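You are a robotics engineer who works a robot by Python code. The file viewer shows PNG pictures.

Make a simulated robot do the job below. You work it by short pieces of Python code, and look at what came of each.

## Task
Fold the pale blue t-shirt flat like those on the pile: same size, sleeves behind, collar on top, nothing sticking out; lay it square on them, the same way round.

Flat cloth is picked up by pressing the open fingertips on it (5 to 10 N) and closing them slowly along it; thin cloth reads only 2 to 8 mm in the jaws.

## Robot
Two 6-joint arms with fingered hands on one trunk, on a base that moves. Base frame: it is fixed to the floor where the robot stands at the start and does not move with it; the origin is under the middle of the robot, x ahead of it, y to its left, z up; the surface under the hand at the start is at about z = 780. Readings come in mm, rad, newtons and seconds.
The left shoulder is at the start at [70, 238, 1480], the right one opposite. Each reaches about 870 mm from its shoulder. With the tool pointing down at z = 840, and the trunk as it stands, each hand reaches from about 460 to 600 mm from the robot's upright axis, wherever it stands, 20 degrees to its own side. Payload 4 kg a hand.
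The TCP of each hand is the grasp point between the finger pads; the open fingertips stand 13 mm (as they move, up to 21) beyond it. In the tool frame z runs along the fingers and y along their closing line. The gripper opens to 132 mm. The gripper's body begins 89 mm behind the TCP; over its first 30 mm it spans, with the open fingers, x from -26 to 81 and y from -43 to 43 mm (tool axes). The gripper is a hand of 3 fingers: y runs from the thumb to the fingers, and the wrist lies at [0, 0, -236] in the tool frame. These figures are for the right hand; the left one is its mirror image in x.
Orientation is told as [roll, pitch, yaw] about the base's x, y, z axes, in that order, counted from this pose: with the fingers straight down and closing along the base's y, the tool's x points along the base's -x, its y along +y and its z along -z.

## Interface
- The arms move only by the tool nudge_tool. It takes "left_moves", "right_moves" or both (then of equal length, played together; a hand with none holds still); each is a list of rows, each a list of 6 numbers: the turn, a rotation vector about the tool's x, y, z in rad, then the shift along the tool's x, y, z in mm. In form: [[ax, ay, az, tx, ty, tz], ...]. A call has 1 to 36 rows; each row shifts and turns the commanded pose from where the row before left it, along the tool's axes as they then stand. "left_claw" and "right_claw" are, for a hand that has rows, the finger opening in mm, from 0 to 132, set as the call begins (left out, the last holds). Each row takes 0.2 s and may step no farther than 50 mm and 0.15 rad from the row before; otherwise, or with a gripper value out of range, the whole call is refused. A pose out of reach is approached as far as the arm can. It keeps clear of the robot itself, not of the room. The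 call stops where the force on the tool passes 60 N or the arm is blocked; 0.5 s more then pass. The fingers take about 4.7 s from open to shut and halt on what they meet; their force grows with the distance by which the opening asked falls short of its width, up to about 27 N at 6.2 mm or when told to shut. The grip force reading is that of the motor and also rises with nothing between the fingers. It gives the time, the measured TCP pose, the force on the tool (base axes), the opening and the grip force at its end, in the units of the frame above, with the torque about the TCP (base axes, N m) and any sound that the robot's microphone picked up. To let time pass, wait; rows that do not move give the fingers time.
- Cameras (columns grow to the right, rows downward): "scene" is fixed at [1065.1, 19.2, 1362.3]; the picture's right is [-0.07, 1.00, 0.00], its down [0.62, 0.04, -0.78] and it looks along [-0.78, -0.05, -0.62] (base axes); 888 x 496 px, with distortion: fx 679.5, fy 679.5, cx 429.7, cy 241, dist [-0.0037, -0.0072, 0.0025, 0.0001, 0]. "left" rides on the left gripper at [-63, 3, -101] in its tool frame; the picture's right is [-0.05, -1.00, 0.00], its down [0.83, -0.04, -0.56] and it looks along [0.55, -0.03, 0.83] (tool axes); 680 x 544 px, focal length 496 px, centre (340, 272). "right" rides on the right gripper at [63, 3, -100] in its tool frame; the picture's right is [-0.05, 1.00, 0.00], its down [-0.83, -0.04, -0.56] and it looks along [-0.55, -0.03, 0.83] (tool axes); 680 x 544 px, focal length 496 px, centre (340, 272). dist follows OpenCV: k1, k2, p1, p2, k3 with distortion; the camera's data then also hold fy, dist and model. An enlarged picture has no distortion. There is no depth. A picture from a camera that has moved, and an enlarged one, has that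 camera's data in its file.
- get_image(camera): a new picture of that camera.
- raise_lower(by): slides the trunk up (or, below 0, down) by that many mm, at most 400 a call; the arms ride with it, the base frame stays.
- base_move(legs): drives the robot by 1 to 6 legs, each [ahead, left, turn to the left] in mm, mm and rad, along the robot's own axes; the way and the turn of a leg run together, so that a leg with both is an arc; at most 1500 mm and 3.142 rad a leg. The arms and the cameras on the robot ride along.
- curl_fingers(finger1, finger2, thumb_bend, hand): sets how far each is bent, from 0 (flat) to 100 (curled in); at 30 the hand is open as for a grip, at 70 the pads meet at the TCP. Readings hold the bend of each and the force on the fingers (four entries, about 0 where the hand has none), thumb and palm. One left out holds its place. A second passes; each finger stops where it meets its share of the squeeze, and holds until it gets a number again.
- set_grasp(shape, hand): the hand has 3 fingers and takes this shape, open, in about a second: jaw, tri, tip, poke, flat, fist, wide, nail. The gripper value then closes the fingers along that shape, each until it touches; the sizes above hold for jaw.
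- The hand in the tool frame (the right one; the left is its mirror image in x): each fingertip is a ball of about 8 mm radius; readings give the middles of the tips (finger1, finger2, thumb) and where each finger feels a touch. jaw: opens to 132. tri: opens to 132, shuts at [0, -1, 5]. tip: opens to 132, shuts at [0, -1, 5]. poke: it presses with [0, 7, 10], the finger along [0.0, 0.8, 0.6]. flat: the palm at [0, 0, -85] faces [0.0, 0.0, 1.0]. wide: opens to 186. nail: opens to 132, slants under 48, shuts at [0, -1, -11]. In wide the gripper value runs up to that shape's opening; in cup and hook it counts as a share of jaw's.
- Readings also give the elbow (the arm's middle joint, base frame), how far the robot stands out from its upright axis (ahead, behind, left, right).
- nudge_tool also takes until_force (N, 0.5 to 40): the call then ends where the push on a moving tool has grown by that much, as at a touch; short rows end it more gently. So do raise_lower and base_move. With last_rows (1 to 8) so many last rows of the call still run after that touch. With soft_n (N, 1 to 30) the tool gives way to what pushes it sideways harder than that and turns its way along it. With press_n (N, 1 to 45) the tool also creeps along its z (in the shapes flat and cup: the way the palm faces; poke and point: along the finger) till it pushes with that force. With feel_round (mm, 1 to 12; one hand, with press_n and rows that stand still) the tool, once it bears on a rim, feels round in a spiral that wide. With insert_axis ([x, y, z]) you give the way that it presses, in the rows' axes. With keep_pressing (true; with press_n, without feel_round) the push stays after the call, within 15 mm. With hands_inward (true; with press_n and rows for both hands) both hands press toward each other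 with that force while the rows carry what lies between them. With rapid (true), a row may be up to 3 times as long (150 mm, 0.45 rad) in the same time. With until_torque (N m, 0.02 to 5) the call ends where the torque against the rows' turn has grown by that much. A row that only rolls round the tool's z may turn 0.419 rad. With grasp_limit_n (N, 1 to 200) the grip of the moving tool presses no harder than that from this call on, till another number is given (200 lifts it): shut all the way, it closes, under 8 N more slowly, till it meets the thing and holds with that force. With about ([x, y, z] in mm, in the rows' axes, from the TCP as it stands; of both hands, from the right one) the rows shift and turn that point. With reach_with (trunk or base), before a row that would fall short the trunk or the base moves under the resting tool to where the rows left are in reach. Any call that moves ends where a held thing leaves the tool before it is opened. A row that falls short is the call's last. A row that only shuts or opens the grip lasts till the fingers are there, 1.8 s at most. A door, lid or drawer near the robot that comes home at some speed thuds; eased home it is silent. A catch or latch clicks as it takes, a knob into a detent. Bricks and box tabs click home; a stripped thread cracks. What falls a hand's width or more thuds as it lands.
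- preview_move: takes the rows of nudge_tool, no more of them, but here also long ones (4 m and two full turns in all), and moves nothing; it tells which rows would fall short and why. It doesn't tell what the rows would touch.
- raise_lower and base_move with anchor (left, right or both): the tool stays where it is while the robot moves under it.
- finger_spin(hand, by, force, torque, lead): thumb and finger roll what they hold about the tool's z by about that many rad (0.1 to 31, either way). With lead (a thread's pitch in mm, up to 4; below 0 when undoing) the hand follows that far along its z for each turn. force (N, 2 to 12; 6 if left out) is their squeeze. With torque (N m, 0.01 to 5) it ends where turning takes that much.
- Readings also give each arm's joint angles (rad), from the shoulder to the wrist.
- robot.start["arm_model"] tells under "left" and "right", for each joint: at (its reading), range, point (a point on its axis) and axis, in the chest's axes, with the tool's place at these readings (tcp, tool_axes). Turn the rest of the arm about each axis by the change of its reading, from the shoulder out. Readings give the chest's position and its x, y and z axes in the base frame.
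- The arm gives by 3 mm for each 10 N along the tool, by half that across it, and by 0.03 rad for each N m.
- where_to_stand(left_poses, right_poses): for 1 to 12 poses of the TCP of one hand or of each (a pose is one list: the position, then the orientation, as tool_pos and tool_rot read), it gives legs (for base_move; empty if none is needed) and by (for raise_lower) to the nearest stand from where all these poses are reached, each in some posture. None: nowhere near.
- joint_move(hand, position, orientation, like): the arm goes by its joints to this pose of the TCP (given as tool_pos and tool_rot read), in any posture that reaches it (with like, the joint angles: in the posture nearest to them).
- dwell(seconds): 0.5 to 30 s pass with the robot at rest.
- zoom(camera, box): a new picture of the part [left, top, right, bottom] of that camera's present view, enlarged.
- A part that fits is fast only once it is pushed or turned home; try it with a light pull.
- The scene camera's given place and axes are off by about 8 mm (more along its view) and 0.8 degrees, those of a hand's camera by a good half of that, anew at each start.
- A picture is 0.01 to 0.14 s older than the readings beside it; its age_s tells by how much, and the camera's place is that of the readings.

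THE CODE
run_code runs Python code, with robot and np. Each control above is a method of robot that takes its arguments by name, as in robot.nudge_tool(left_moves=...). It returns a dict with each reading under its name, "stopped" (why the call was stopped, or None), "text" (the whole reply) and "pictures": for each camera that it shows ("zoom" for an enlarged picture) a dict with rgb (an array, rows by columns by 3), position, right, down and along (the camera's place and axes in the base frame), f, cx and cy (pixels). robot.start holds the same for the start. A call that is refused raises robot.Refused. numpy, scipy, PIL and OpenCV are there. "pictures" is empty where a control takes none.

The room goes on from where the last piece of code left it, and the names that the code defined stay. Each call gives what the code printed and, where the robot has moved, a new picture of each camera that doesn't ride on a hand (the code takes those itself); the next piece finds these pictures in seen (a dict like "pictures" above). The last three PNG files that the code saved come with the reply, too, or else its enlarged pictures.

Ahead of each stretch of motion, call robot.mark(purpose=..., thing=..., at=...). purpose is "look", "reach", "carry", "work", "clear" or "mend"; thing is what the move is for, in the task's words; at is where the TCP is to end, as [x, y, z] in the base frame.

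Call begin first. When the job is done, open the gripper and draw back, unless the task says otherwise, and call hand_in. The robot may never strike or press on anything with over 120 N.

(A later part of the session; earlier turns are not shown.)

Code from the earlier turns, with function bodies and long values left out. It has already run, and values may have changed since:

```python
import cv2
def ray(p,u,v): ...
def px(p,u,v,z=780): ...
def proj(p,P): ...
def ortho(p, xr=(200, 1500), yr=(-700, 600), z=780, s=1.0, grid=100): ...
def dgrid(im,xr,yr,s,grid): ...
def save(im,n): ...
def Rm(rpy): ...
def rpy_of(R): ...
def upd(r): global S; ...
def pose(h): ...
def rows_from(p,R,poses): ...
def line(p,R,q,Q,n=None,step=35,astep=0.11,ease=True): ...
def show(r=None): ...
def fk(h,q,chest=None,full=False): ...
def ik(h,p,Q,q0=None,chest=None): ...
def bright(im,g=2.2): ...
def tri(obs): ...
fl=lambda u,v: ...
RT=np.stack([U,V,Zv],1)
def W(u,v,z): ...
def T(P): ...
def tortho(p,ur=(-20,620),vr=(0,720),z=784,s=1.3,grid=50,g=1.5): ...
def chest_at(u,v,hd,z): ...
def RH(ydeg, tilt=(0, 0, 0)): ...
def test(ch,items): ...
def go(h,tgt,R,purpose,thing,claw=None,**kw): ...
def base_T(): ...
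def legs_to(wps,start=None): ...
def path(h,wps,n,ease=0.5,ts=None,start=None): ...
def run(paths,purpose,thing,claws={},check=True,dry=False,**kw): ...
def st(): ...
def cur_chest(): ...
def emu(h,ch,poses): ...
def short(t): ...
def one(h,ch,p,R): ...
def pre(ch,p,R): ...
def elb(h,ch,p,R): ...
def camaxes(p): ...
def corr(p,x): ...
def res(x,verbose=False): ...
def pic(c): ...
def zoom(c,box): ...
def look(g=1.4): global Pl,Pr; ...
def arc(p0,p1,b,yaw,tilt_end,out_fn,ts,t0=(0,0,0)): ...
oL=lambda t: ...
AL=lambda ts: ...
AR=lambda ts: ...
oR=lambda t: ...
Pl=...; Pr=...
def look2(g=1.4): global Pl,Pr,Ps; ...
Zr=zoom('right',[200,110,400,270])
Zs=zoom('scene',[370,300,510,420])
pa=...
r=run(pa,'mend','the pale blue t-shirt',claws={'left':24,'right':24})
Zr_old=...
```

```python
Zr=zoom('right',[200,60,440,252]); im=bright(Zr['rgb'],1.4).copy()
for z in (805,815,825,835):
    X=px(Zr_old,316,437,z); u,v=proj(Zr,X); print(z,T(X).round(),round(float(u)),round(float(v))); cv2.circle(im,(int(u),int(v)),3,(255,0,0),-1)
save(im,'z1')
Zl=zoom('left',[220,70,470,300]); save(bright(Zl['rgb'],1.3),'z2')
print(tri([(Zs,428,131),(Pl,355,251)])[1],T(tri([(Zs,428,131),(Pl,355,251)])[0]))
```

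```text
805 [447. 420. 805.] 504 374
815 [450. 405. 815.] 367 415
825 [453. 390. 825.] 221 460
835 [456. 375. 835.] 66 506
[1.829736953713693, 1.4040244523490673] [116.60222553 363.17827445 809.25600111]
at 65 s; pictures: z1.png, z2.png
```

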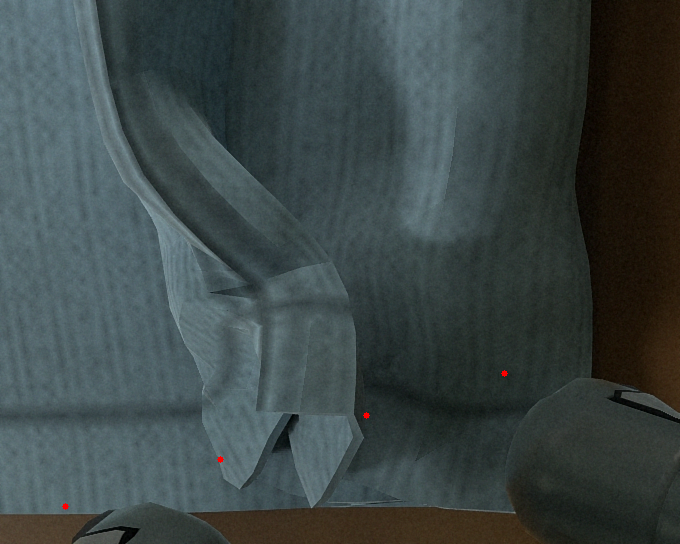

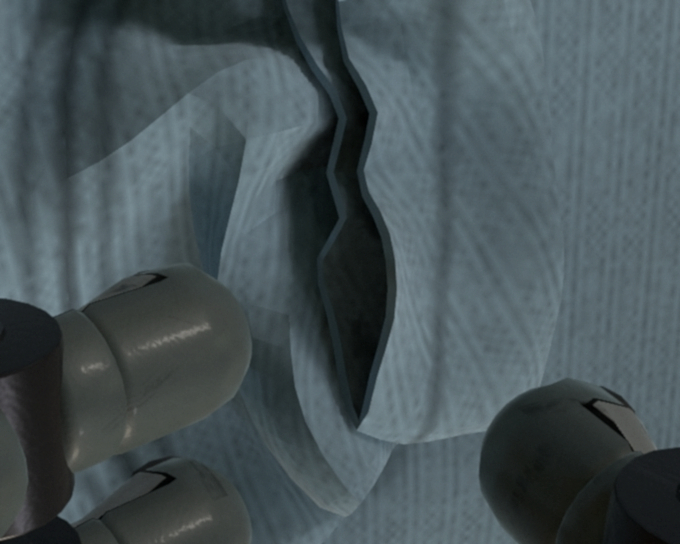

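```python
pa={'left':path('left',[(W(127,369,822),RH(88,(-24,-6,0))),(W(127,356,813),RH(88,(-24,-4,0)))],8),
    'right':path('right',[(W(451,398,832),RH(90,(-10,9,0))),(W(450,395,818),RH(90,(-10,8,0)))],8)}
r=run(pa,'mend','the pale blue t-shirt')
if r:
    upd(robot.nudge_tool(left_moves=[[0]*6]*5,right_moves=[[0]*6]*5,left_claw=0,right_claw=0)); st(); look()
```

```text
left [126.  356.1 813.1] F [-0.3 -0.1  0.2] w 0.0 g 26.8 tips [[138.0, 353.0, 812.0], [114.0, 353.0, 809.0], [126.0, 355.0, 811.0]] tz [3.3, 4.0, 2.3] ff [0.0, 0.0, 0.0, 0.0, 0.0, 0.0]
right [449.4 395.  817.4] F [-0.2  0.2 -0.1] w 0.0 g 27.2 tips [[437.0, 394.0, 815.0], [460.0, 395.0, 813.0], [449.0, 397.0, 815.0]] tz [4.1, 2.8, 2.2] ff [0.0, 0.0, 0.0, 0.1, 0.0, 0.0]
t 70.8 stopped None chest z 1387.5
at 71 s; pictures: scene, l1.png, r1.png
```

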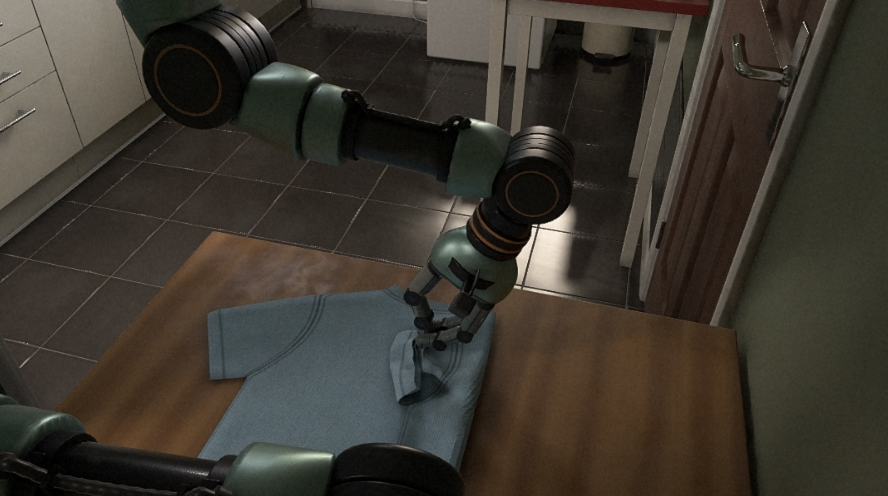

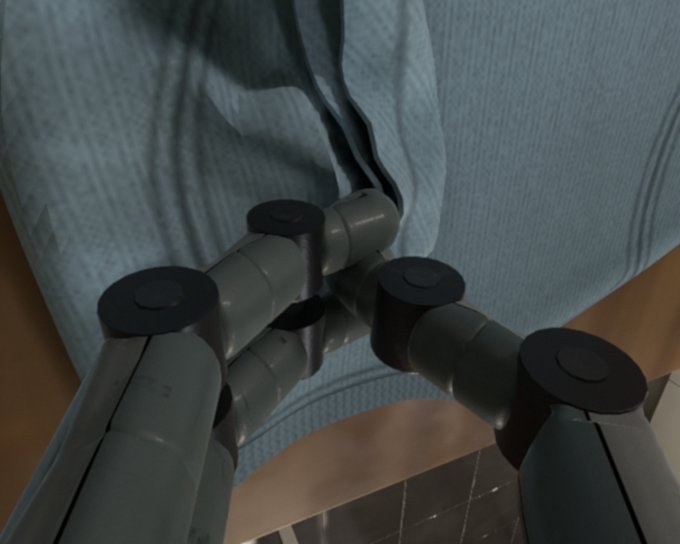

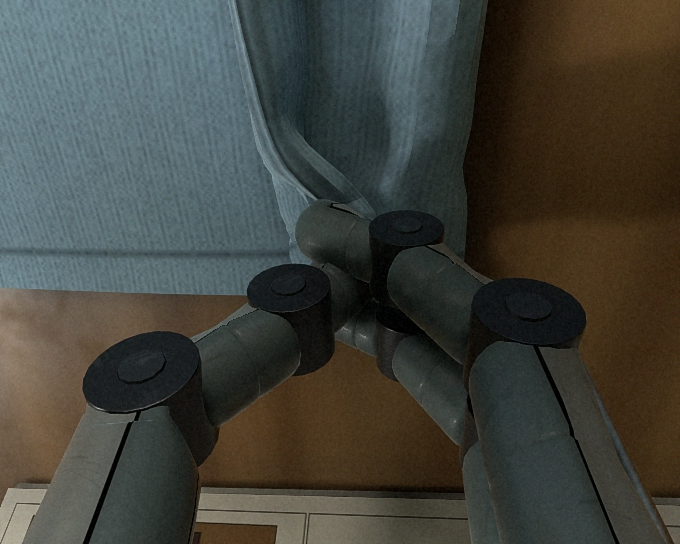

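```python
save(bright(zoom('scene',[370,300,510,420])['rgb'],1.7),'z1'); save(bright(zoom('right',[230,130,430,330])['rgb'],2),'z2'); save(bright(zoom('left',[280,130,480,330])['rgb'],1.6),'z3')
```

```text
at 71 s; pictures: z1.png, z2.png, z3.png
```

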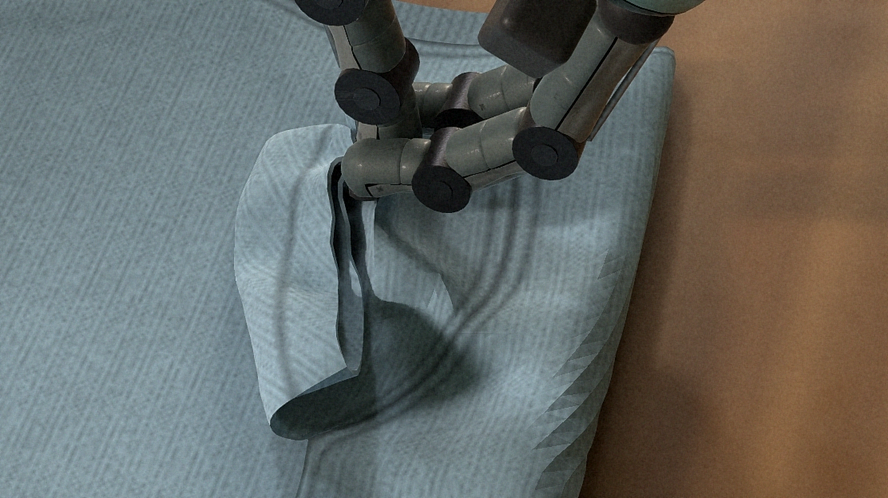

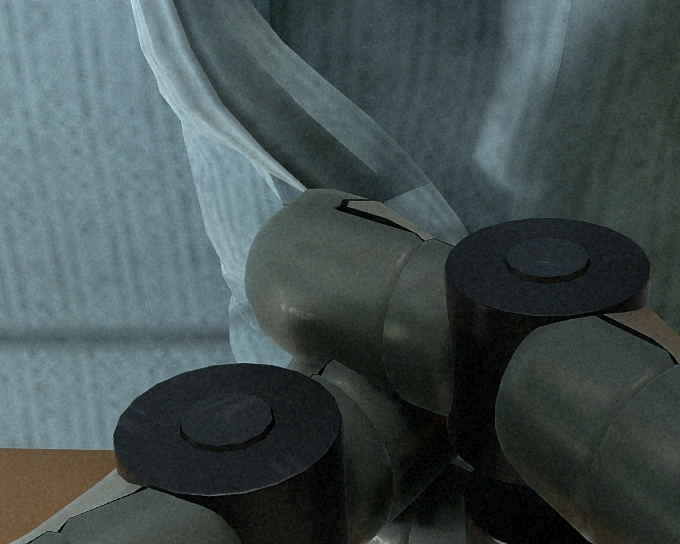

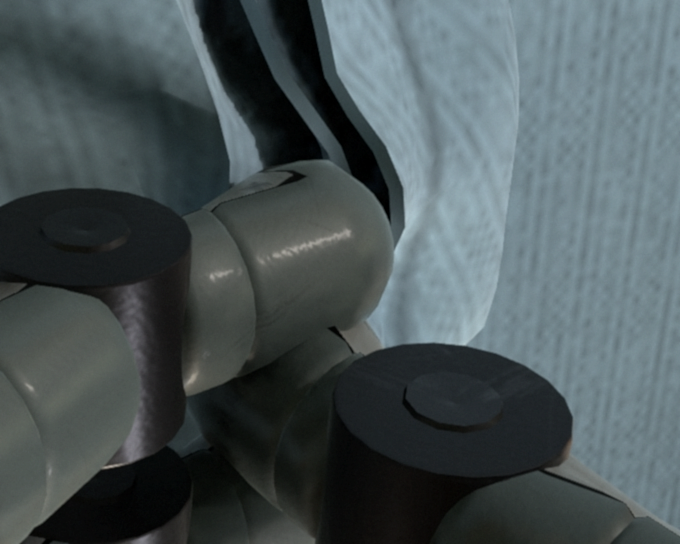

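```python
pa={'left':path('left',[(W(130,345,808),RH(88,(-15,-8,0))),(W(140,305,806),RH(88,(5,-14,0)))],9),
    'right':path('right',[(W(450,391,809),RH(90,(-6,11,0))),(W(456,368,806),RH(90,(8,16,0)))],9)}
r=run(pa,'mend','the pale blue t-shirt')
if r:
    st(); look(); save(bright(zoom('scene',[330,290,510,430])['rgb'],1.7),'z1')
```

```text
left [139.8 304.6 806.4] F [-0.8 -0.1 -0.1] w 0.0 g 26.9 tips [[152.0, 302.0, 806.0], [129.0, 303.0, 800.0], [140.0, 305.0, 804.0]] tz [3.3, 3.2, 2.2] ff [0.1, 0.0, 0.0, 0.0, 0.0, 0.1]
right [455.4 367.9 806.5] F [-0.2  0.4  0.1] w 0.0 g 26.8 tips [[442.0, 367.0, 806.0], [466.0, 369.0, 801.0], [455.0, 371.0, 805.0]] tz [4.1, 2.8, 2.2] ff [0.1, 0.1, 0.0, 0.1, 0.0, 0.0]
t 73.1 stopped None chest z 1387.5
at 73 s; pictures: scene, l1.png, r1.png, z1.png
```

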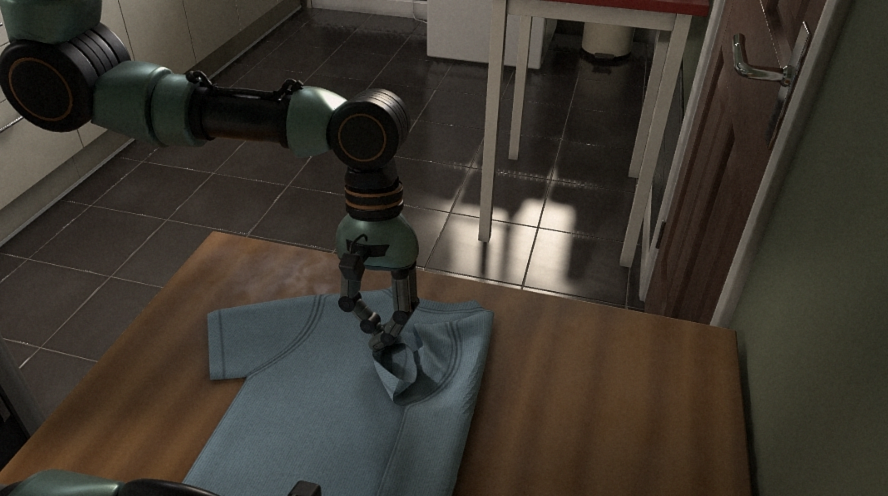

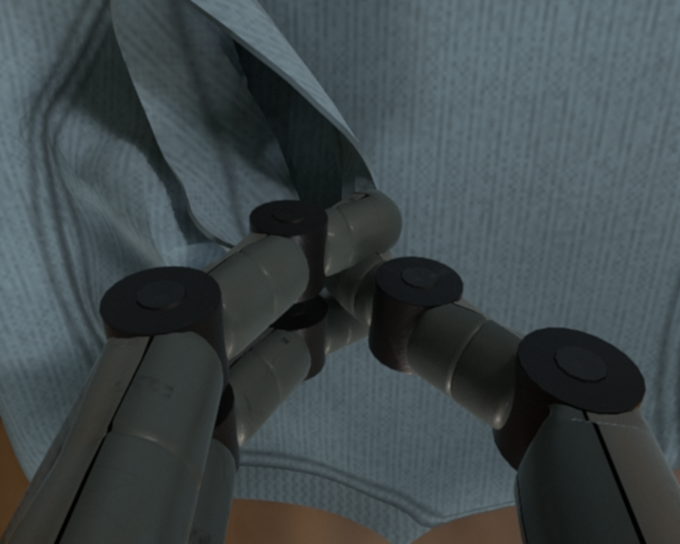

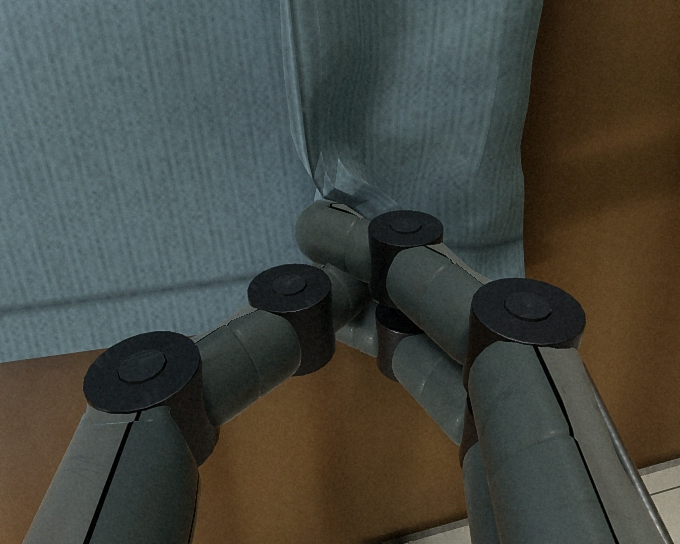

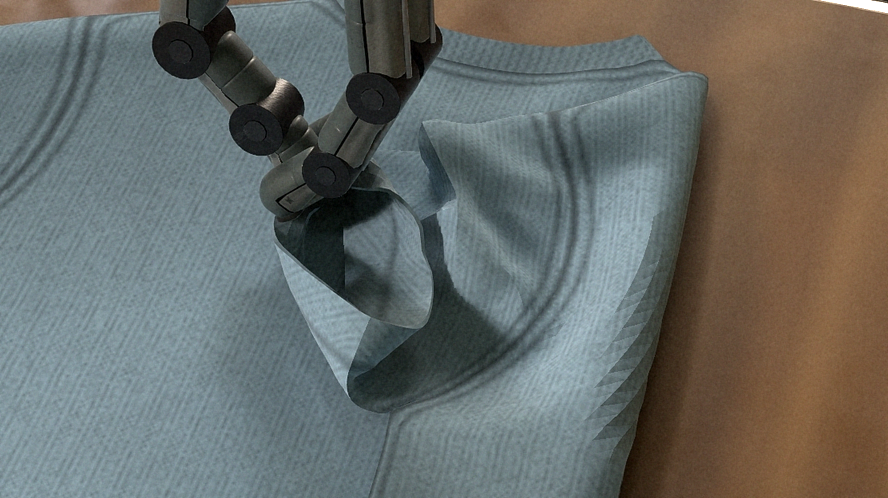

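```python
pa={'left':path('left',[(W(145,285,807),RH(88,(16,-14,0))),(W(149,268,806),RH(88,(28,-14,0)))],7),
    'right':path('right',[(W(459,358,805),RH(90,(14,18,0))),(W(462,350,805),RH(90,(20,19,0)))],7)}
r=run(pa,'mend','the pale blue t-shirt')
if r:
    st(); look(); save(bright(zoom('scene',[330,290,510,430])['rgb'],1.7),'z1')
```

```text
left [149.2 267.7 805.9] F [-0.6 -0.4  0.2] w 0.0 g 3.5 tips [[162.0, 269.0, 805.0], [139.0, 271.0, 801.0], [149.0, 266.0, 805.0]] tz [4.4, 3.4, 0.2] ff [0.0, 0.0, 0.1, 0.0, 0.1, 0.0]
right [462.6 349.8 805. ] F [0.3 0.2 0.2] w 0.0 g 2.8 tips [[450.0, 351.0, 805.0], [473.0, 353.0, 798.0], [462.0, 349.0, 804.0]] tz [4.6, 4.2, 0.6] ff [0.1, 0.0, 0.0, 0.1, 0.0, 0.1]
t 75.2 stopped None chest z 1387.5
at 75 s; pictures: scene, l1.png, r1.png, z1.png
```

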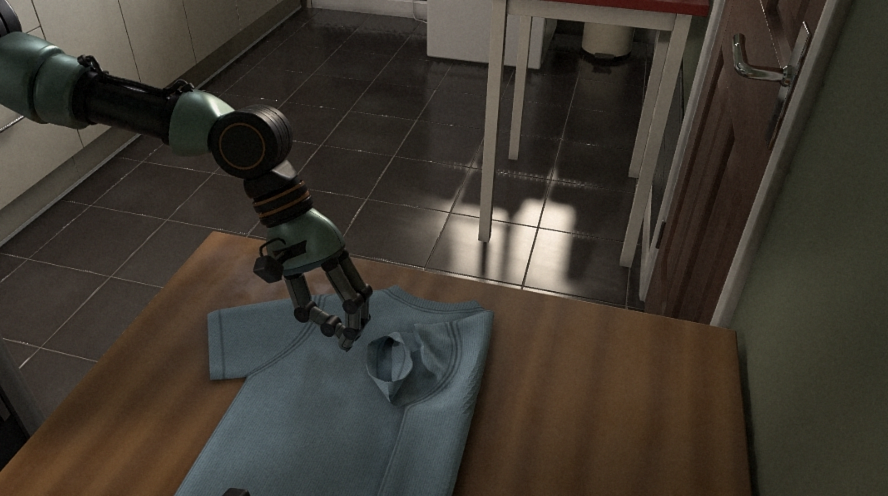

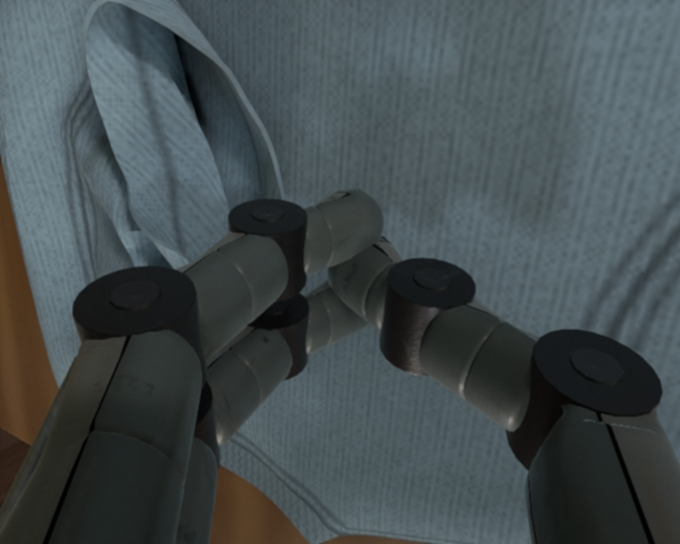

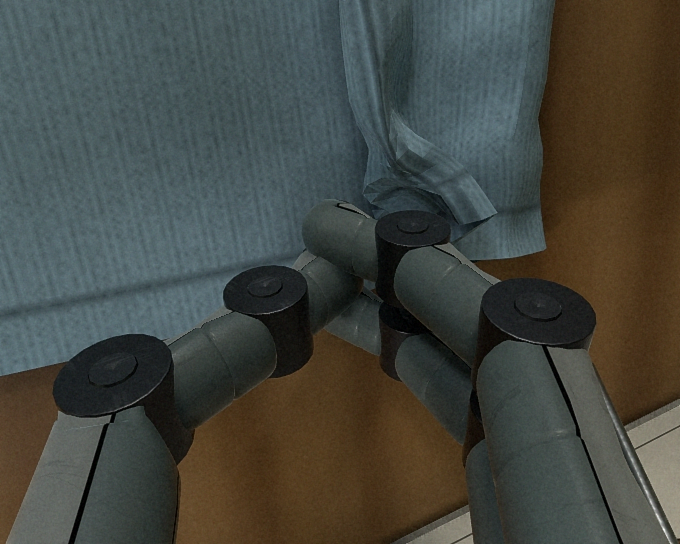

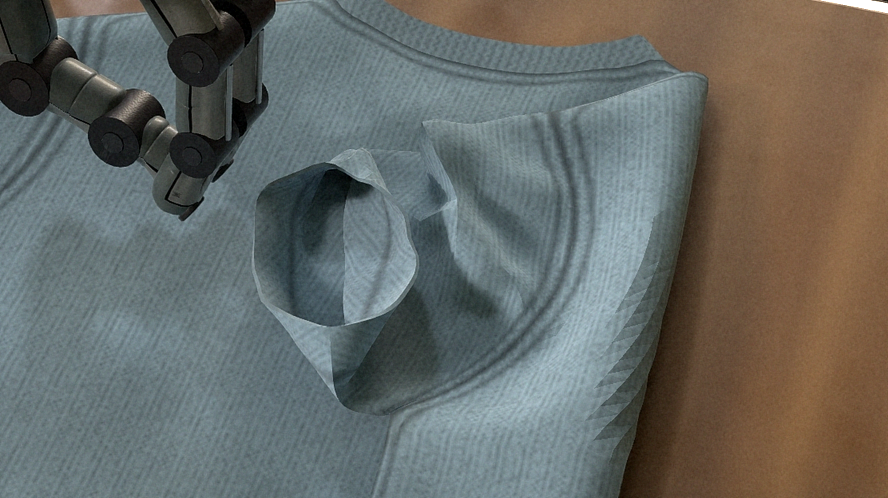

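```python
Zs=zoom('scene',[330,290,510,430]); Zl=zoom('left',[30,0,370,272])
im=bright(Zl['rgb'],1.3).copy()
for nm,(a,b),col in [('low seam',(333,325),(255,0,0)),('top seam',(333,163),(0,255,0)),('near lip',(255,240),(255,255,0)),('far lip',(417,262),(255,0,255))]:
    for z in (800,810,820,830,840):
        X=px(Zs,a,b,z); u,v=proj(Zl,X); cv2.circle(im,(int(u),int(v)),3,col,-1); cv2.putText(im,str(z),(int(u)+4,int(v)),0,.4,col,1)
        if z in(810,820,830): print(nm,T(X).round())
save(im,'z1')
Zr2=zoom('right',[320,100,560,292]); save(bright(Zr2['rgb'],1.6),'z2')
for z in (795,800,810): print(T(px(Pr,495,213,z)).round(),T(px(Pr,365,190,z)).round(),T(px(Pr,545,250,z)).round())
```

```text
low seam [200. 335. 810.]
low seam [208. 338. 820.]
low seam [216. 341. 830.]
top seam [138. 315. 810.]
top seam [147. 318. 820.]
top seam [156. 321. 830.]
near lip [175. 302. 810.]
near lip [184. 306. 820.]
near lip [192. 309. 830.]
far lip [170. 352. 810.]
far lip [179. 355. 820.]
far lip [187. 357. 830.]
[455. 405. 795.] [443. 364. 795.] [469. 423. 795.]
[454. 401. 800.] [442. 362. 800.] [468. 419. 800.]
[452. 394. 810.] [441. 358. 810.] [464. 410. 810.]
at 75 s; pictures: z1.png, z2.png
```

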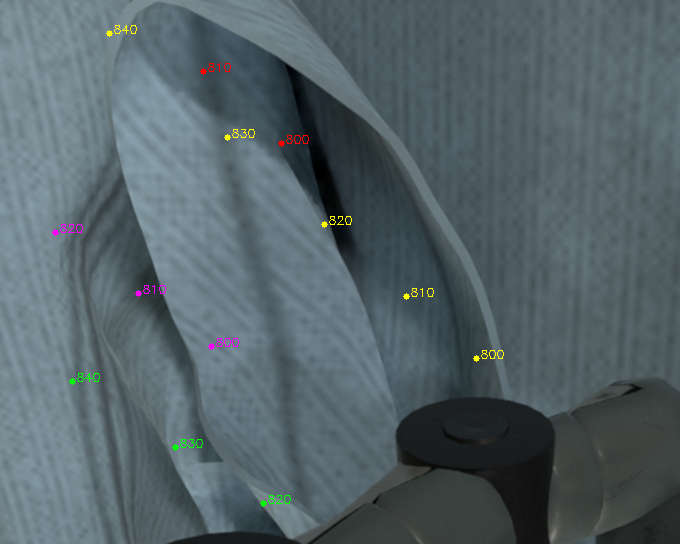

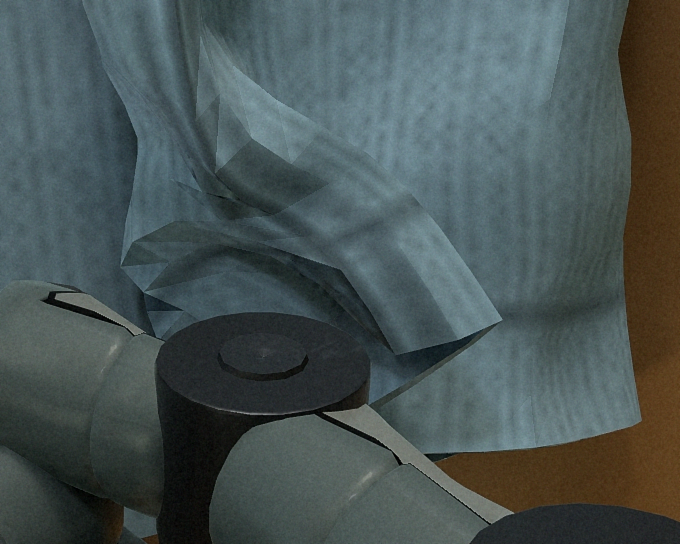

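```python
def at_tip(R,tip,P): return W(*P)-R@np.array(tip,float)
RLs=RH(90,(-14,-19,0)); RRs=RH(90,(-14,9,0))
tipL=[11.5,33,4.6]; tipR=[-11.7,33,4.9]   # the lower (outer) finger of each hand
print(RT.T@RLs@tipL,RT.T@RLs@[-12,33,4.6],RT.T@RRs@tipR,RT.T@RRs@[12,33,4.9])
Lw=[(W(160,290,838),RH(90,(10,-18,0))),(at_tip(RLs,tipL,(176,388,818)),RLs),(at_tip(RLs,tipL,(176,385,802.5)),RLs)]
Rw=[(W(460,355,835),RH(90,(6,15,0))),(at_tip(RRs,tipR,(463,422,816)),RRs),(at_tip(RRs,tipR,(463,419,802.5)),RRs)]
Ls=path('left',[(at_tip(RLs,tipL,(176,365,801.5)),RLs),(at_tip(RLs,tipL,(180,290,800.5)),RLs)],12,ease=.2,start=Lw[-1])
Rs=path('right',[(at_tip(RRs,tipR,(463,405,801.5)),RRs),(at_tip(RRs,tipR,(468,338,800.5)),RRs)],12,ease=.2,start=Rw[-1])
pa={'left':path('left',Lw,14,ts=[0,.35,.78,1])+Ls,'right':path('right',Rw,14,ts=[0,.35,.78,1])+Rs}
run(pa,'mend','x',dry=True)
```

```text
[ -8.07576627  30.47688041 -15.75918017] [14.15028935 31.41557627 -8.1847956 ] [ 10.16889863  30.61828676 -14.45731705] [-13.24076451  31.06992188 -10.78666351]
left max step 20.7 0.089
right max step 11.1 0.077
every row is in reach
left fingertips at the last pose, as now bent (base frame): [[579.0, -122.0, 816.0], [556.0, -119.0, 808.0], [566.0, -123.0, 816.0]]
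right fingertips at the last pose, as now bent (base frame): [[827.0, -129.0, 812.0], [850.0, -134.0, 809.0], [838.0, -133.0, 814.0]]
at 75 s; pictures: scene
```

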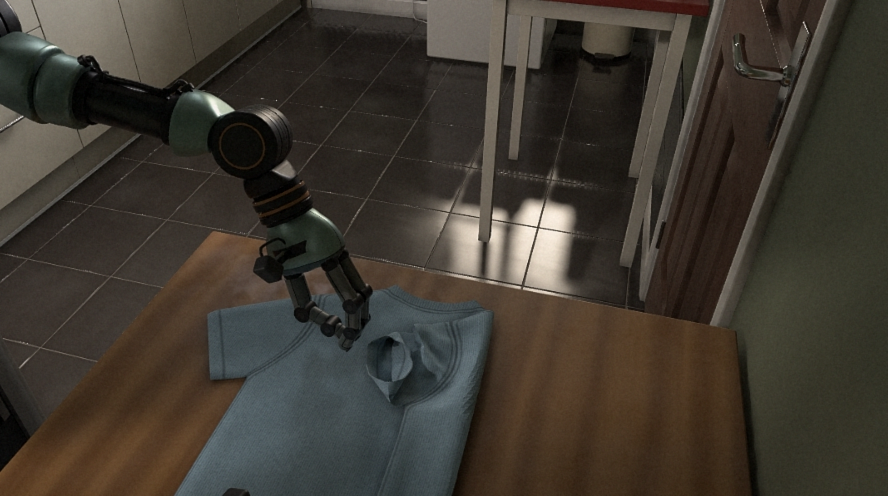

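```python
r=run({h:pa[h][:21] for h in pa},'mend','the pale blue t-shirt',claws={'left':50,'right':50})
if r:
    st(); look(); save(bright(zoom('scene',[330,290,510,430])['rgb'],1.7),'z1')
```

```text
left [185.2 298.2 816.8] F [-0.4 -0.6  0.1] w 50.0 g 0.1 tips [[200.0, 330.0, 807.0], [177.0, 329.0, 800.0], [186.0, 264.0, 821.0]] tz [6.1, 5.4, 4.2] ff [0.1, 0.1, 0.1, 0.1, 0.0, 0.1]
right [455.1 340.3 815.1] F [-0.2 -0.1  0.3] w 50.0 g 0.1 tips [[442.0, 372.0, 804.0], [465.0, 371.0, 801.0], [455.0, 307.0, 819.0]] tz [5.5, 4.6, 4.1] ff [0.0, 0.0, 0.0, 0.1, 0.0, 0.0]
t 80.0 stopped None chest z 1387.5
at 80 s; pictures: scene, l1.png, r1.png, z1.png
```

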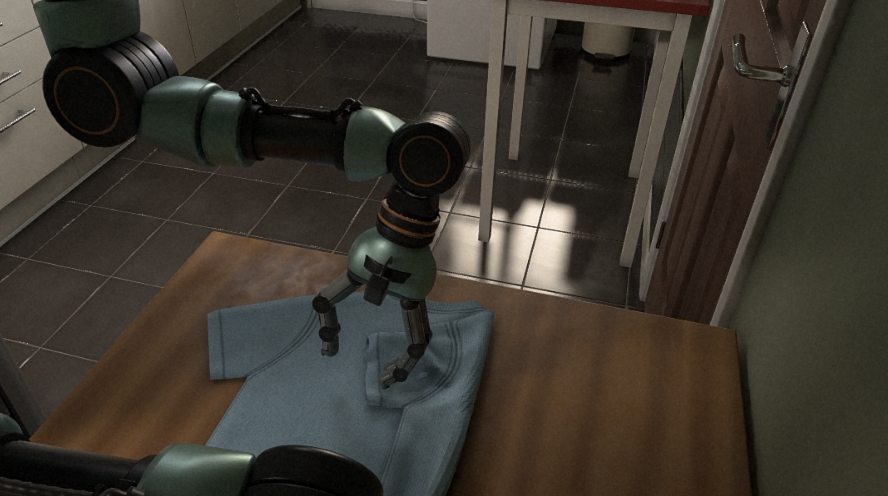

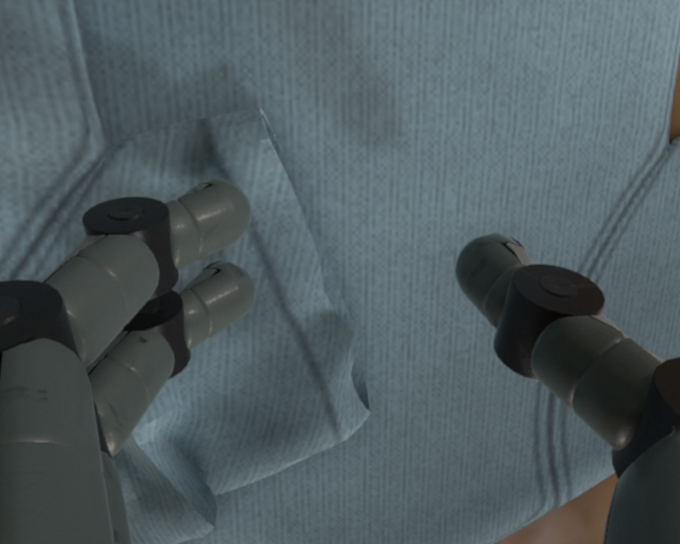

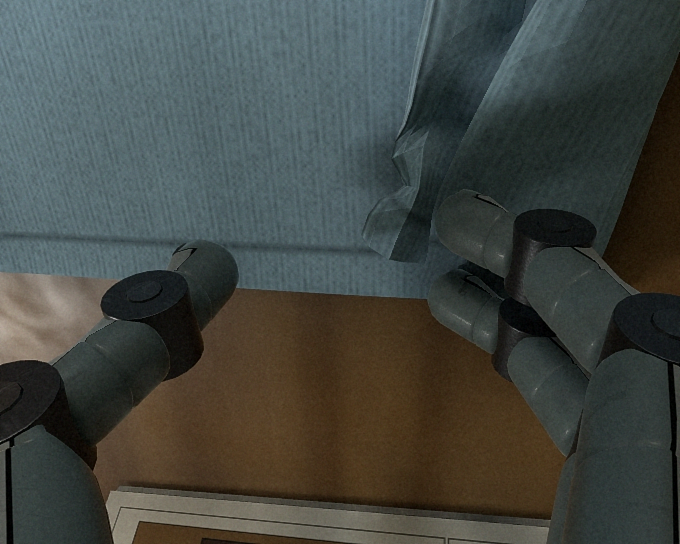

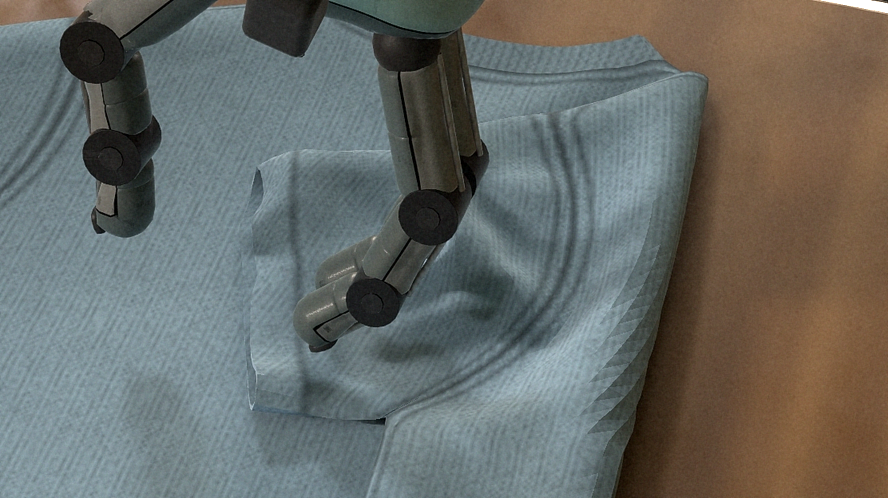

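```python
save(tortho(Pr,ur=(360,520),vr=(280,480),z=792,s=4.4,grid=20,g=1.8),'o1'); save(bright(zoom('right',[330,0,680,330])['rgb'],1.9),'z1')
```

```text
at 80 s; pictures: o1.png, z1.png
```

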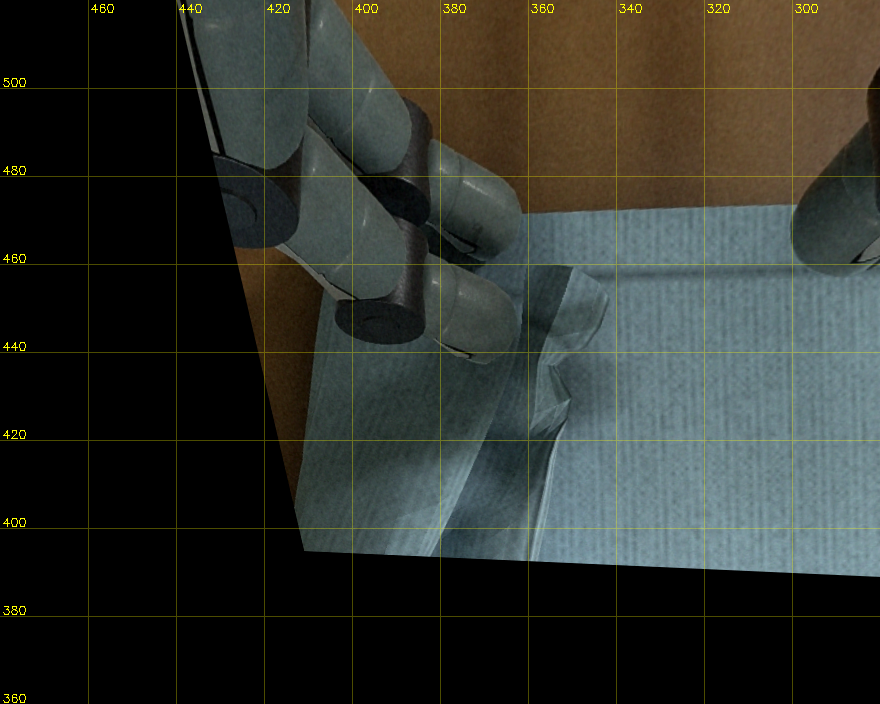

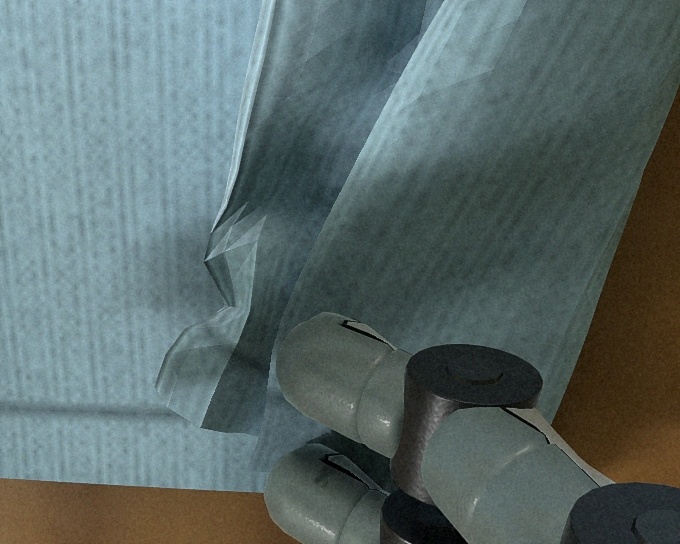

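```python
RL=pose('left')[1]
pa={'left':path('left',[(W(180,285,835),RL),(W(160,235,865),RH(88,(0,-16,0)))],10),
    'right':path('right',[(at_tip(RRs,tipR,(464,380,800)),RRs),(at_tip(RRs,tipR,(463,415,800)),RRs)],10,ease=.3)}
r=run(pa,'mend','the pale blue t-shirt')
if r:
    st(); Pl=pic('left'); Pr=pic('right'); save(tortho(Pr,ur=(360,520),vr=(280,480),z=792,s=4.4,grid=20,g=1.8),'o1'); save(bright(Pr['rgb'],1.8),'r1')
```

```text
left [160.4 235.9 865.3] F [-1.  -0.2  0. ] w 50.0 g 0.0 tips [[175.0, 269.0, 863.0], [152.0, 270.0, 857.0], [161.0, 201.0, 861.0]] tz [6.1, 5.4, 4.2] ff [0.0, 0.1, 0.0, 0.0, 0.0, 0.1]
right [452.4 385.1 813.9] F [-0.   0.2 -0.1] w 50.0 g 0.0 tips [[439.0, 416.0, 802.0], [462.0, 416.0, 800.0], [452.0, 351.0, 818.0]] tz [5.5, 4.6, 4.1] ff [0.0, 0.1, 0.1, 0.1, 0.0, 0.0]
t 82.4 stopped None chest z 1387.5
at 82 s; pictures: scene, o1.png, r1.png
```

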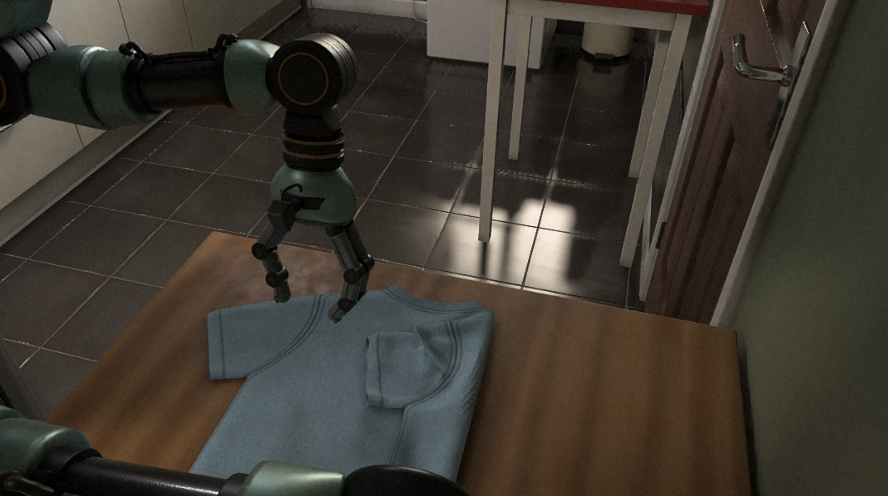

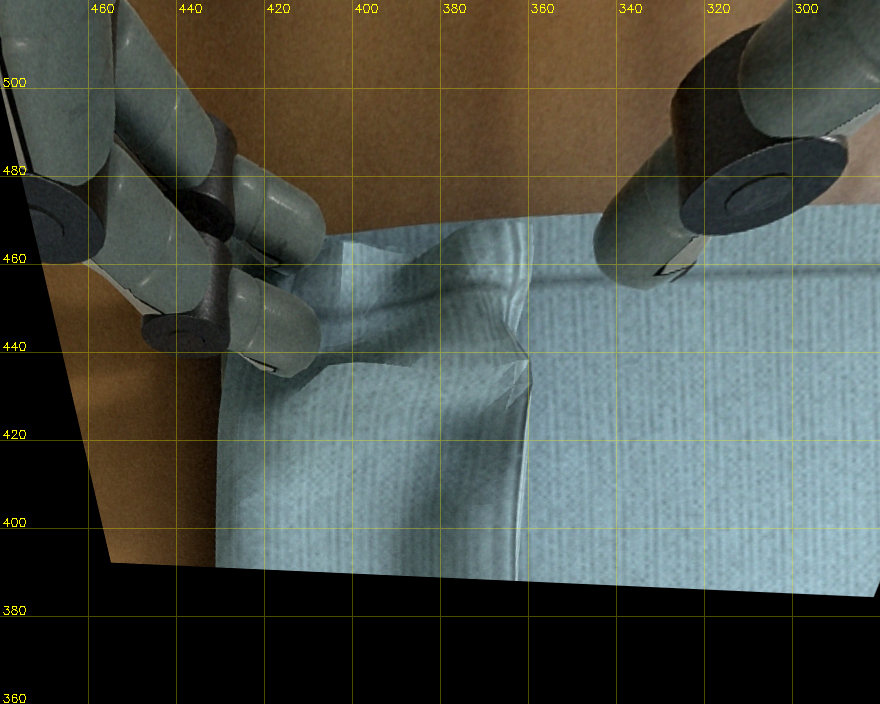

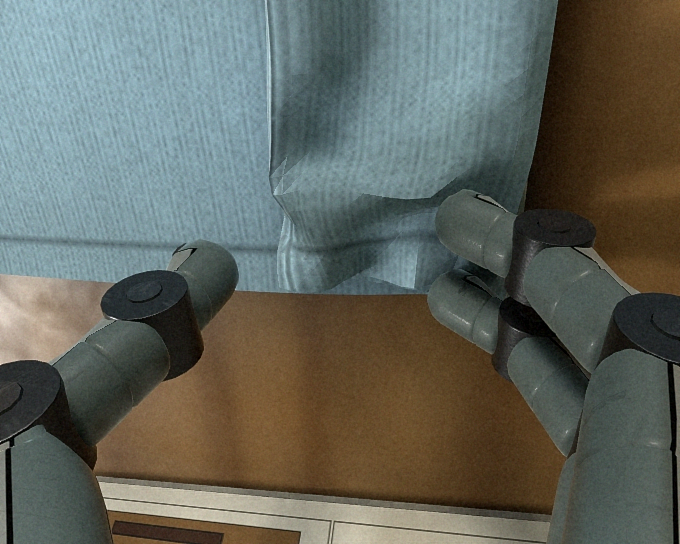

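```python
def nearL(t,vend=345):
    th=np.pi*t; s=.5-.5*np.cos(th)
    return W(155+(150-155)*s,133+(vend-133)*s,796+14*s+58*np.sin(th)),RH(90,(np.interp(t,[0,.3,.6,1],[3,3,-8,-30]),np.interp(t,[0,.25,.7,1],[-14,-19,-16,-12]),0))
def nearR(t,vend=282):
    th=np.pi*t; s=.5-.5*np.cos(th)
    return W(465,209+(vend-209)*s,796+11*s+20*np.sin(th)),RH(90,(np.interp(t,[0,.3,1],[3,0,-35]),np.interp(t,[0,.3,1],[12,14,10]),0))
b=base_T(); print(b)
for z in (1387,1420,1450):
    ch=chest_at(*b,z); print(z)
    print(' L',elb('left',ch,W(155,121,835),nearL(0)[1]),'|',[elb('left',ch,*nearL(t)) for t in (0,.25,.5,.75,1)])
    print(' R',elb('right',ch,W(465,200,835),nearR(0)[1]),'|',[elb('right',ch,*nearR(t)) for t in (0,.25,.5,.75,1)])
Ps=pic('scene'); save(tortho(Ps,ur=(-30,420),vr=(40,500),z=789,s=2,grid=20),'o1')
```

```text
(np.float64(334.37830827245864), np.float64(-44.13430589517182), np.float64(95.56179417626333))
1387
 L e0 m0.27 x-137 y197 | ['e0 m0.30 x-118 y204', 'e0 m0.37 x-98 y231', 'e0 m0.19 x2 y210', 'e0 m0.06 x123 y204', 'e0 m0.13 x221 y202']
 R e0 m0.21 x-102 y175 | ['e0 m0.25 x-88 y189', 'e0 m0.29 x-74 y201', 'e0 m0.27 x-10 y211', 'e0 m0.08 x66 y218', 'e1 m0.00 x129 y222']
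1420
 L e0 m0.30 x-129 y204 | ['e0 m0.31 x-108 y209', 'e0 m0.38 x-92 y232', 'e0 m0.30 x3 y213', 'e0 m0.16 x126 y207', 'e0 m0.27 x239 y205']
 R e0 m0.24 x-97 y185 | ['e0 m0.27 x-80 y196', 'e0 m0.30 x-67 y207', 'e0 m0.33 x-5 y214', 'e0 m0.18 x71 y220', 'e0 m0.11 x140 y223']
1450
 L e0 m0.31 x-121 y209 | ['e0 m0.32 x-97 y213', 'e0 m0.39 x-84 y233', 'e0 m0.33 x6 y216', 'e0 m0.26 x131 y209', 'e0 m0.31 x276 y207']
 R e0 m0.26 x-90 y193 | ['e0 m0.29 x-70 y202', 'e0 m0.32 x-58 y211', 'e0 m0.34 x1 y217', 'e0 m0.28 x79 y222', 'e0 m0.22 x155 y224']
at 82 s; pictures: o1.png
```

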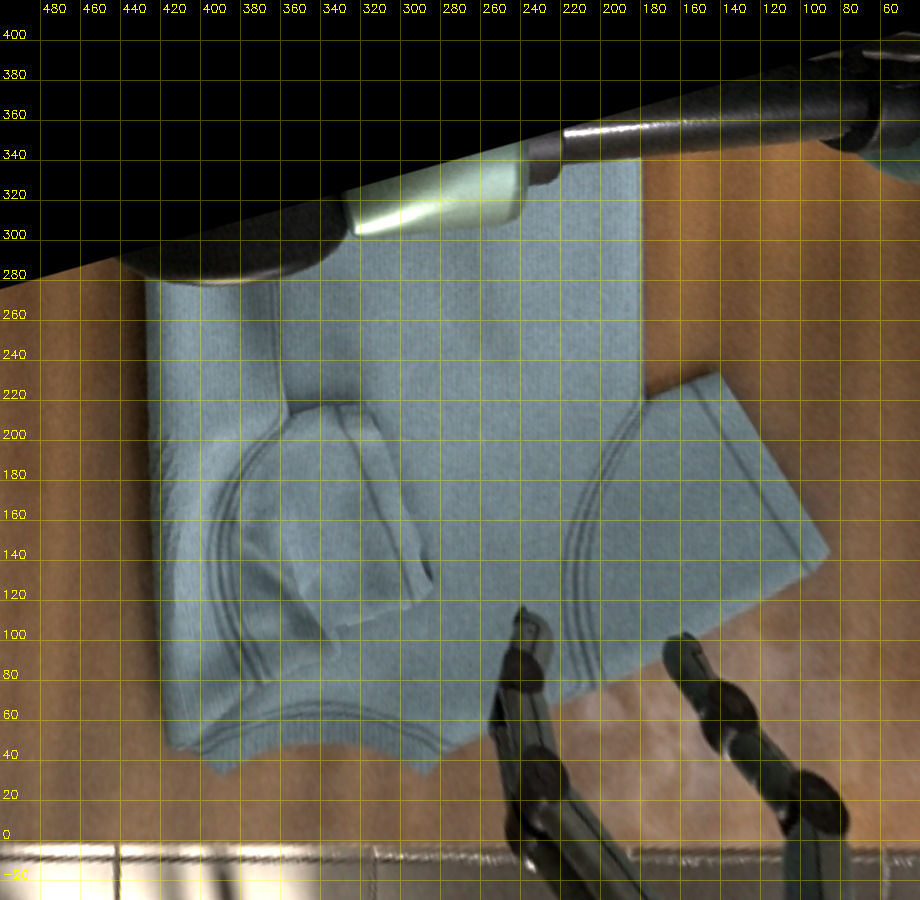

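```python
robot.mark(purpose='reach',thing='the pale blue t-shirt',at=[float(x) for x in W(465,200,828)])
upd(robot.raise_lower(by=45))
RLp=RH(90,(3,-10,0)); RRp=RH(90,(3.5,12,0))
pa={'left':path('left',[(W(156,140,865),RH(90,(3,-13,0))),(W(155,121,828),RLp)],12),
    'right':path('right',[(W(464,230,858),RH(90,(2,14,0))),(W(465,200,828),RRp)],12)}
r=run(pa,'reach','the pale blue t-shirt',claws={'left':24,'right':19})
if r:
    st(); look()
```

```text
left [155.3 120.3 828.4] F [-0.9 -0.4 -0.3] w 25.2 g 0.1 tips [[168.0, 141.0, 826.0], [144.0, 140.0, 823.0], [156.0, 100.0, 823.0]] tz [5.4, 4.7, 4.3] ff [0.0, 0.0, 0.0, 0.1, 0.0, 0.0]
right [465.5 199.9 827.7] F [ 0.1  0.1 -0.1] w 18.4 g 0.1 tips [[452.0, 218.0, 826.0], [476.0, 217.0, 821.0], [465.0, 181.0, 822.0]] tz [5.7, 5.0, 4.4] ff [0.1, 0.0, 0.0, 0.0, 0.0, 0.0]
t 87.0 stopped None chest z 1432.7
at 87 s; pictures: scene, l1.png, r1.png
```

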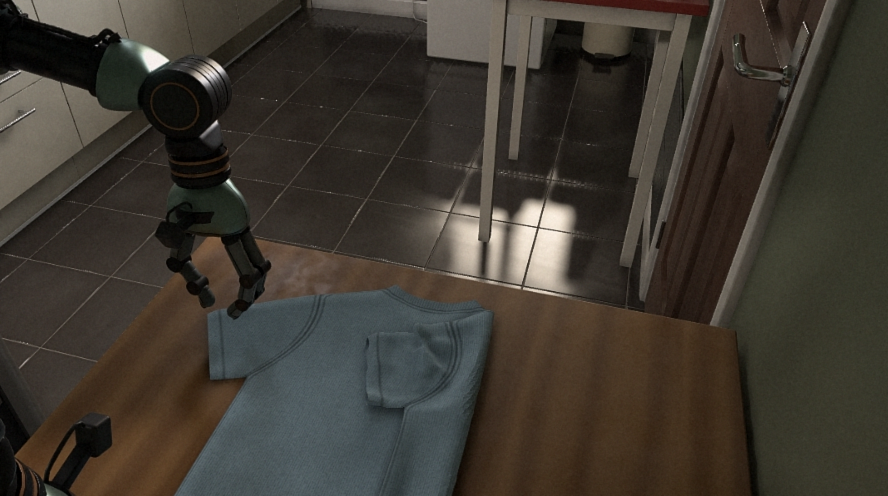

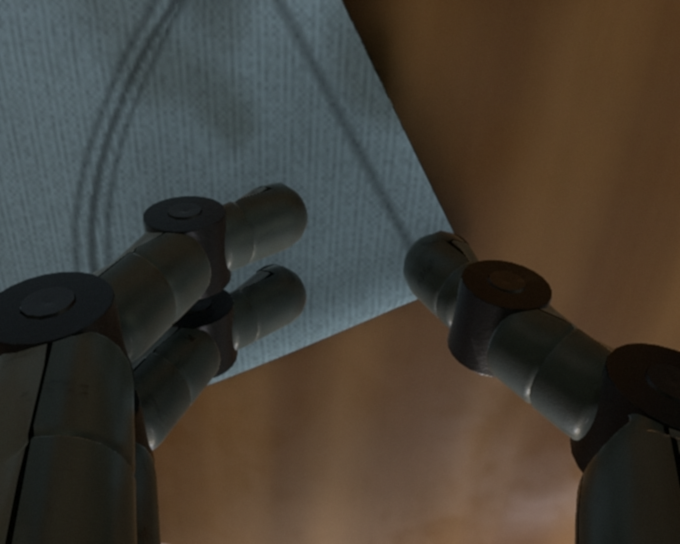

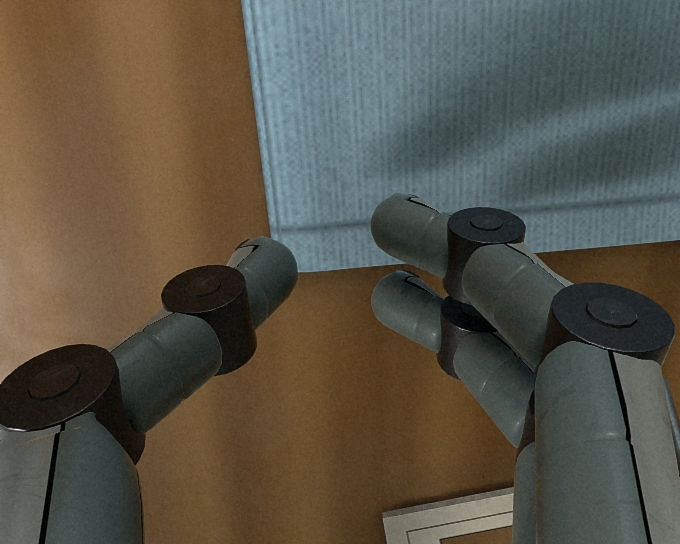

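```python
print('cuff',T(px(Pl,343,2,787)).round(1),T(px(Pl,452,228,787)).round(1),'top',T(px(Pl,410,301,787)).round(1),T(px(Pl,215,381,787)).round(1))
print('side',T(px(Pr,242,3,786)).round(1),T(px(Pr,270,235,786)).round(1),'hem',T(px(Pr,305,272,787)).round(1),T(px(Pr,675,240,787)).round(1))
```

```text
cuff [217.2 128.8 787. ] [154.9  90.3 787. ] top [127.8 100.8 787. ] [ 88.3 170.4 787. ]
side [397.3 178.7 786. ] [465.8 179.7 786. ] hem [479.4 190.3 787. ] [476.3 319.  787. ]
at 87 s; pictures: none, as the robot has not moved
```

```python
pa={'left':path('left',[(W(155,118.5,801),RLp)],5),'right':path('right',[(W(461.5,201.5,801),RRp)],5)}
r=run(pa,'reach','the pale blue t-shirt')
if r:
    robot.mark(purpose='work',thing='the pale blue t-shirt',at=[float(x) for x in W(461.5,213,795)])
    upd(robot.nudge_tool(left_moves=[[0]*6]*5,right_moves=[[0]*6]*5,press_n=6)); st()
    upd(robot.nudge_tool(left_moves=[[0,0,0,0,2.7,0]]*5+[[0]*6]*3,right_moves=[[0,0,0,0,2.7,0]]*4+[[0]*6]*4,left_claw=0,right_claw=0,press_n=6)); st(); look()
```

```text
left [156.  118.3 796.2] F [-2.1 -1.6  7.8] w 25.6 g 0.0 tips [[169.0, 139.0, 794.0], [145.0, 138.0, 790.0], [157.0, 98.0, 791.0]] tz [5.4, 4.7, 4.3] ff [0.0, 0.0, 0.1, 0.0, 0.1, 0.0]
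right [460.3 202.4 796.7] F [0.9 0.4 5.5] w 18.4 g 0.1 tips [[448.0, 221.0, 795.0], [471.0, 219.0, 790.0], [460.0, 184.0, 791.0]] tz [5.7, 5.3, 4.4] ff [0.1, 0.1, 0.0, 0.0, 0.5, 0.0]
t 89.5 stopped None chest z 1432.9
left [155.6 132.  797.1] F [-0.9 -1.4  5.3] w 0.0 g 27.0 tips [[167.0, 125.0, 799.0], [145.0, 137.0, 791.0], [156.0, 129.0, 795.0]] tz [-0.3, 4.5, 1.9] ff [0.0, 0.1, 0.0, 0.0, 0.0, 0.1]
right [459.8 213.  796.9] F [0.1 0.4 4.8] w 0.0 g 27.0 tips [[447.0, 215.0, 795.0], [471.0, 218.0, 791.0], [459.0, 208.0, 792.0]] tz [4.2, 3.4, 4.7] ff [0.1, 0.1, 0.1, 0.1, 0.0, 0.1]
t 91.6 stopped None chest z 1432.7
at 92 s; pictures: scene, l1.png, r1.png
```

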